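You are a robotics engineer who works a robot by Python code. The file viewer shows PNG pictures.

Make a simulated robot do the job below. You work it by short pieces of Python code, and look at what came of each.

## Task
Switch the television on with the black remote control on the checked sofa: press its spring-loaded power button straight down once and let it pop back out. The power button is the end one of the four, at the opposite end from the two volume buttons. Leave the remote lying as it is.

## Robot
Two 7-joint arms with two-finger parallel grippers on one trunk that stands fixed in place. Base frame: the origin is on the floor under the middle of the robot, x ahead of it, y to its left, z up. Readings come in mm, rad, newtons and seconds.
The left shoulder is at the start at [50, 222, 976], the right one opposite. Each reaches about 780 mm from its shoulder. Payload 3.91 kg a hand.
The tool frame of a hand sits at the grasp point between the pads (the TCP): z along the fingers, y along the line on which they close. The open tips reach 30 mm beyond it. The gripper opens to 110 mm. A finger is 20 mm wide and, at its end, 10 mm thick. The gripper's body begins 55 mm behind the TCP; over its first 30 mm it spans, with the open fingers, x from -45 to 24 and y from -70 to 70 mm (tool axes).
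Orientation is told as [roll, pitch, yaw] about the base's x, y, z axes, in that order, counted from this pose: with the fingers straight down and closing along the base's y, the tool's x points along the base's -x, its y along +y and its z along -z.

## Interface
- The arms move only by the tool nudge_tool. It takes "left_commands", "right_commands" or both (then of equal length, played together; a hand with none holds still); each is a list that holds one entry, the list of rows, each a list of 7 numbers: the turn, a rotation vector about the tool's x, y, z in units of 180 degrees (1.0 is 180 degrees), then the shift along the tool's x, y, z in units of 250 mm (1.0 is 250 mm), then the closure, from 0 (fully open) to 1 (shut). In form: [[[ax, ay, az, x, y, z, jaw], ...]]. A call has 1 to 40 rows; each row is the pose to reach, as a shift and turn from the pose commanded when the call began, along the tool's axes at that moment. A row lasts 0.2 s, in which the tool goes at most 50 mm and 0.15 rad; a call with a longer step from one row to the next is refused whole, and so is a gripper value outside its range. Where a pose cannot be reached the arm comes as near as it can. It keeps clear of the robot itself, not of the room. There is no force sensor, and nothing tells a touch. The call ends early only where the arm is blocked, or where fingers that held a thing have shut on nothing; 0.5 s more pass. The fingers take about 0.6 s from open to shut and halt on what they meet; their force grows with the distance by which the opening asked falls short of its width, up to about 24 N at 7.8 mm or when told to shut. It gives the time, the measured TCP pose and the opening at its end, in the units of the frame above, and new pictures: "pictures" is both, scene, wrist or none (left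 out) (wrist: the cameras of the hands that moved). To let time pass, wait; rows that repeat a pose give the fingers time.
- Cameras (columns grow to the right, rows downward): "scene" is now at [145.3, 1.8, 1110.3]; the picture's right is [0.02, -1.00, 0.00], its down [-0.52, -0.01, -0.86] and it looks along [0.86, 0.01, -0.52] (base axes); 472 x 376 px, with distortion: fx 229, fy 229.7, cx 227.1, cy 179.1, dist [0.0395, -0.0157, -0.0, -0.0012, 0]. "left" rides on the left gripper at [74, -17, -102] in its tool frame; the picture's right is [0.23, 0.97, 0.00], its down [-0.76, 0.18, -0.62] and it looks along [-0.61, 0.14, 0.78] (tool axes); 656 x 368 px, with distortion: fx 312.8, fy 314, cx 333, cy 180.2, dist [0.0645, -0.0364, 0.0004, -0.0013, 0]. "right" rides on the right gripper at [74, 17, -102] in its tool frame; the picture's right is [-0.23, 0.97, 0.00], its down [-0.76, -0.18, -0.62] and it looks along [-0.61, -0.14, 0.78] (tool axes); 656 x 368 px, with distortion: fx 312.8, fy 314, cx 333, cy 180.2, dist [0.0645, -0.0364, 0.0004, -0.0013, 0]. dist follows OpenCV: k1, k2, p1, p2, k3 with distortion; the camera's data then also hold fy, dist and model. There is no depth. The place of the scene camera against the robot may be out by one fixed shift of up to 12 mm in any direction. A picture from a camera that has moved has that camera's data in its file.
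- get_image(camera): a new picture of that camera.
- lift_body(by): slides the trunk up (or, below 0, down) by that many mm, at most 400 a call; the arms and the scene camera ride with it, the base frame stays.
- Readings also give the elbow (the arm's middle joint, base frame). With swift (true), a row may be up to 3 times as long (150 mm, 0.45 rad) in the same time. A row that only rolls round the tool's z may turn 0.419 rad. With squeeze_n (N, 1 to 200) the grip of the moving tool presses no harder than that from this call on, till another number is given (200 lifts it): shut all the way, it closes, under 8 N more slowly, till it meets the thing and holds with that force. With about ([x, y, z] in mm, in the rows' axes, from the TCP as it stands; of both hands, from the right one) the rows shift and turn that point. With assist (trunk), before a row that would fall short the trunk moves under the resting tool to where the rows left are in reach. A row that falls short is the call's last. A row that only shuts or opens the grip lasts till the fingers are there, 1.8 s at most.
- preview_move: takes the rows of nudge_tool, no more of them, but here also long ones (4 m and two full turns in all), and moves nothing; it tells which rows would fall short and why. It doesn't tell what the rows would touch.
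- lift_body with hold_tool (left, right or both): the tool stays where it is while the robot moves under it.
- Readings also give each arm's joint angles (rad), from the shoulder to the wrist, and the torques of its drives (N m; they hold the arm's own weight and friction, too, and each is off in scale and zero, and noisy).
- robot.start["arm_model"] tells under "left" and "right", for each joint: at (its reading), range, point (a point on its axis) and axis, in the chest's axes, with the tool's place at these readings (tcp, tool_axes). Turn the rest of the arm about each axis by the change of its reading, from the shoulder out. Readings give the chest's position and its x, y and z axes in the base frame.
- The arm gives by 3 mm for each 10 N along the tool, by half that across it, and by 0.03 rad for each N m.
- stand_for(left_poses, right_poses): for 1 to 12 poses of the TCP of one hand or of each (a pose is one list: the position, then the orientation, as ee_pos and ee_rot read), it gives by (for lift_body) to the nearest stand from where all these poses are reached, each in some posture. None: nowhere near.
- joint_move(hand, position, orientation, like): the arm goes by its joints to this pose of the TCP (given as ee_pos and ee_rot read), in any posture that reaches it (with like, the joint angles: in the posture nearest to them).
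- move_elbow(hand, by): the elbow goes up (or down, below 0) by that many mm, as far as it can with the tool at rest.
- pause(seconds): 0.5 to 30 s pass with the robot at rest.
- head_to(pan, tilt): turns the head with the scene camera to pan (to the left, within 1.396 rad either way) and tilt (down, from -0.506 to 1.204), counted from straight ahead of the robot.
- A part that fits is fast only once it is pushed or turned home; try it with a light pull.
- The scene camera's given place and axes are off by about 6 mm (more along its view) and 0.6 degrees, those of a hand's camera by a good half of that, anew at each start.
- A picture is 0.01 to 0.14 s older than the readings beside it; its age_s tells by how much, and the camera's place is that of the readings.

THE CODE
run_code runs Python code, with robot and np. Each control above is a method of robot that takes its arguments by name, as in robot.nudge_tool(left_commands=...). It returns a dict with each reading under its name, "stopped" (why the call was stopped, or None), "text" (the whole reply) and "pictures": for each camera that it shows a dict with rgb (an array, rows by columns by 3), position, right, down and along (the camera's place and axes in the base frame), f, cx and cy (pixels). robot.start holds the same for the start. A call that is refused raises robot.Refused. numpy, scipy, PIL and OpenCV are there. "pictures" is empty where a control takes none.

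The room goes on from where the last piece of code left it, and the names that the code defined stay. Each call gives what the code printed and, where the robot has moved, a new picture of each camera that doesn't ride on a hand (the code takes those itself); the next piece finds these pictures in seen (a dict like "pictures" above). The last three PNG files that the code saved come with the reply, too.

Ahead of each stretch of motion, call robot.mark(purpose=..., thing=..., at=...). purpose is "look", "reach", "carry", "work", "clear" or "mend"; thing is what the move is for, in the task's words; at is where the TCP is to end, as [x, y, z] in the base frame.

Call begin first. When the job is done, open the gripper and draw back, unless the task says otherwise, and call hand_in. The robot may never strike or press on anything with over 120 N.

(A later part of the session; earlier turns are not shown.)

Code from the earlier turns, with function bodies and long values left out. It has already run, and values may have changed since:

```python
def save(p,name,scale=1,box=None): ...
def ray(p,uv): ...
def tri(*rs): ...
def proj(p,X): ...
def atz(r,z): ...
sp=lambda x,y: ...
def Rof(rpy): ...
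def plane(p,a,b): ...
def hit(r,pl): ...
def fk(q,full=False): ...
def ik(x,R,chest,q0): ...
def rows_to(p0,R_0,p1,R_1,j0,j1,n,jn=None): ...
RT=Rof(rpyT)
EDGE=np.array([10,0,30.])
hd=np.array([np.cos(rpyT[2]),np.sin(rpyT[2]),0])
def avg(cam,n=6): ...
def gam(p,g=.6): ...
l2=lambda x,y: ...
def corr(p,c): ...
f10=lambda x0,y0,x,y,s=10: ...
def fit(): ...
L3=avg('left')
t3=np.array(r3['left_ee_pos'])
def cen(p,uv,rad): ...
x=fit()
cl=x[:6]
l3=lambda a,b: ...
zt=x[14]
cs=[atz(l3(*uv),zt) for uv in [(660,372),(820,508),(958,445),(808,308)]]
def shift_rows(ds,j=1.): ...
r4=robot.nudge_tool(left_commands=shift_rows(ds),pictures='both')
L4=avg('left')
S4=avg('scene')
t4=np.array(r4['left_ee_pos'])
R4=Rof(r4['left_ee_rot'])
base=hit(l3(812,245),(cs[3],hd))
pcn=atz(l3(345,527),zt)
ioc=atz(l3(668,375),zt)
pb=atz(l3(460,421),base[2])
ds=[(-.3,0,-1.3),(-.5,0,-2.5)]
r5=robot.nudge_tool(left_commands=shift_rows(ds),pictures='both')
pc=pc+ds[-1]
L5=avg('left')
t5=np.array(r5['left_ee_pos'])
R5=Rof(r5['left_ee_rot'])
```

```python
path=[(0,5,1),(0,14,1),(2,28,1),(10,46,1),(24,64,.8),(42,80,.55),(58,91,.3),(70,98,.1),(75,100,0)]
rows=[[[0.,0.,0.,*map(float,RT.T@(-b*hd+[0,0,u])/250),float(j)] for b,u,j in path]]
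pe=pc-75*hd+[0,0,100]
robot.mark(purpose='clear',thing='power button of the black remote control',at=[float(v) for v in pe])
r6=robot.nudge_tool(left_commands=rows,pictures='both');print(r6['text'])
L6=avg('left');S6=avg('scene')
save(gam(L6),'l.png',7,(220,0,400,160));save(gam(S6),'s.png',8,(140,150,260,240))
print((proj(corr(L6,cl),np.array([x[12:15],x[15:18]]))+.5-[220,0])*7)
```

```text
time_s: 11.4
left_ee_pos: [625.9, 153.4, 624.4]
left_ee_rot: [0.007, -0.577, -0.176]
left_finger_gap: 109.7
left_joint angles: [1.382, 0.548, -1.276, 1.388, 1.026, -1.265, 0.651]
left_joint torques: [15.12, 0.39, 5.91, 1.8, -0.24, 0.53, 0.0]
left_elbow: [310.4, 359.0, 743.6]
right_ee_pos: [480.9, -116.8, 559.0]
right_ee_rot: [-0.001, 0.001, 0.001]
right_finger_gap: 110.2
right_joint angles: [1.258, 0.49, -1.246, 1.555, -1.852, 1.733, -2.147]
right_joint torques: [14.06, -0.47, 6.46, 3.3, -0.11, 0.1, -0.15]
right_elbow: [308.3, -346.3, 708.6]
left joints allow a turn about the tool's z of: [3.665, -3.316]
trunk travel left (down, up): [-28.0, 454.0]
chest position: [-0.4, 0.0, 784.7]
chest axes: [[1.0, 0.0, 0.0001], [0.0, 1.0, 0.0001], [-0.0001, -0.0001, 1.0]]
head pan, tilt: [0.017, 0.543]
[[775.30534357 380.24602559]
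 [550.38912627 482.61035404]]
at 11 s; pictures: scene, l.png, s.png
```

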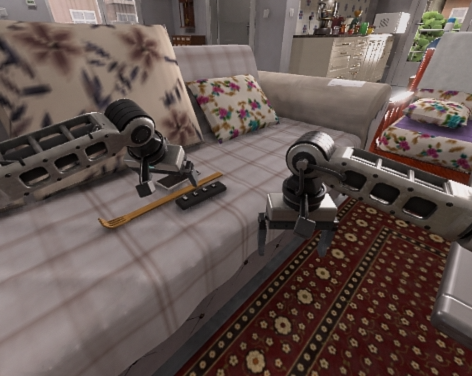

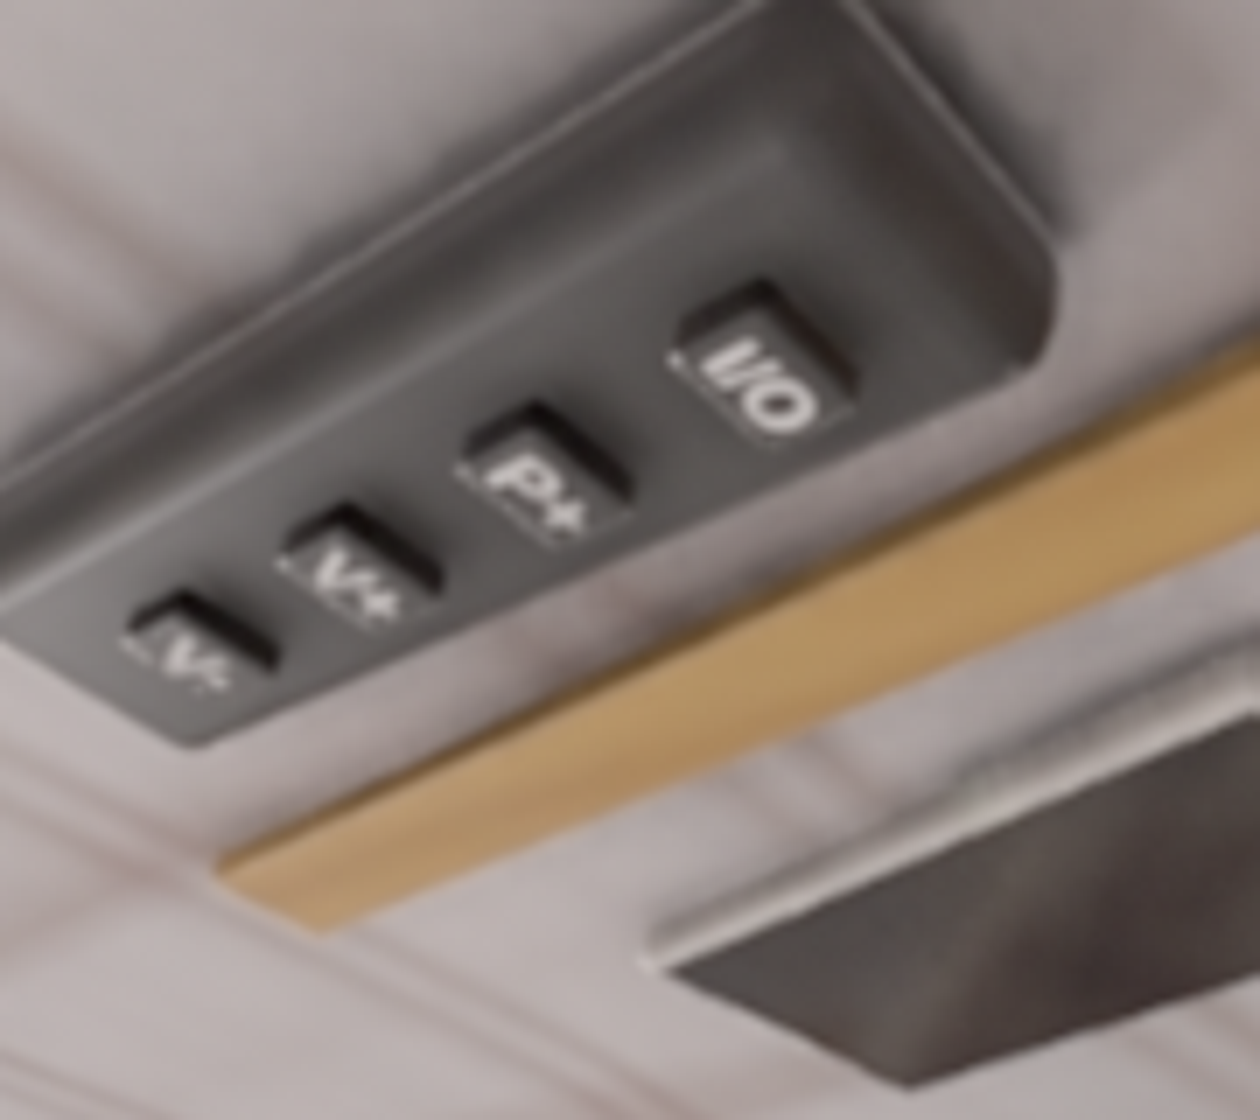

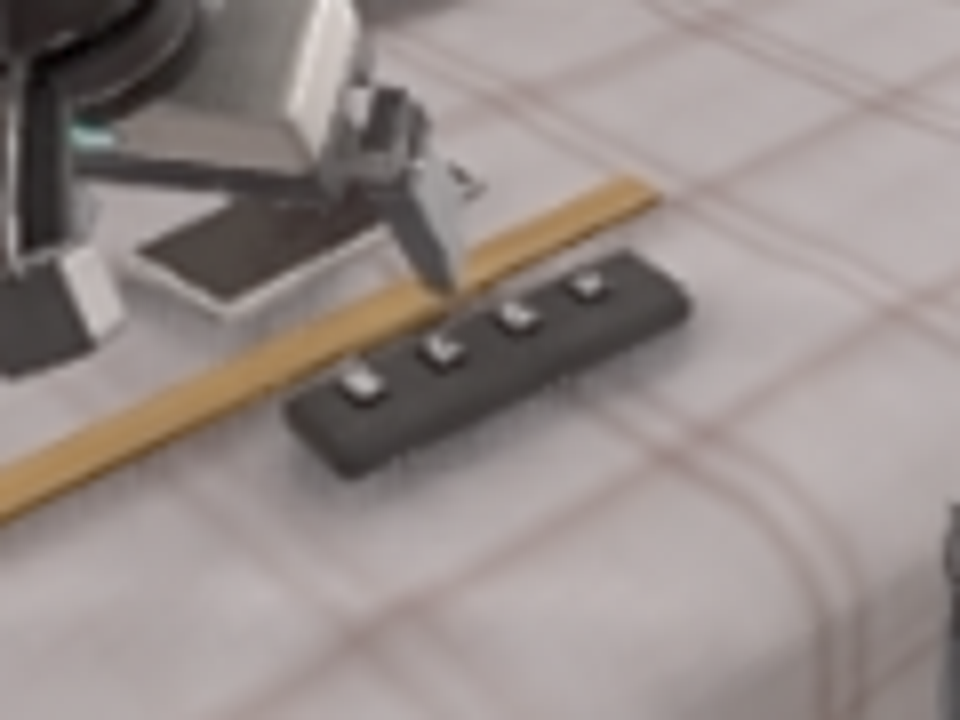

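Request:
hand_in()

```text
Handed in.
```

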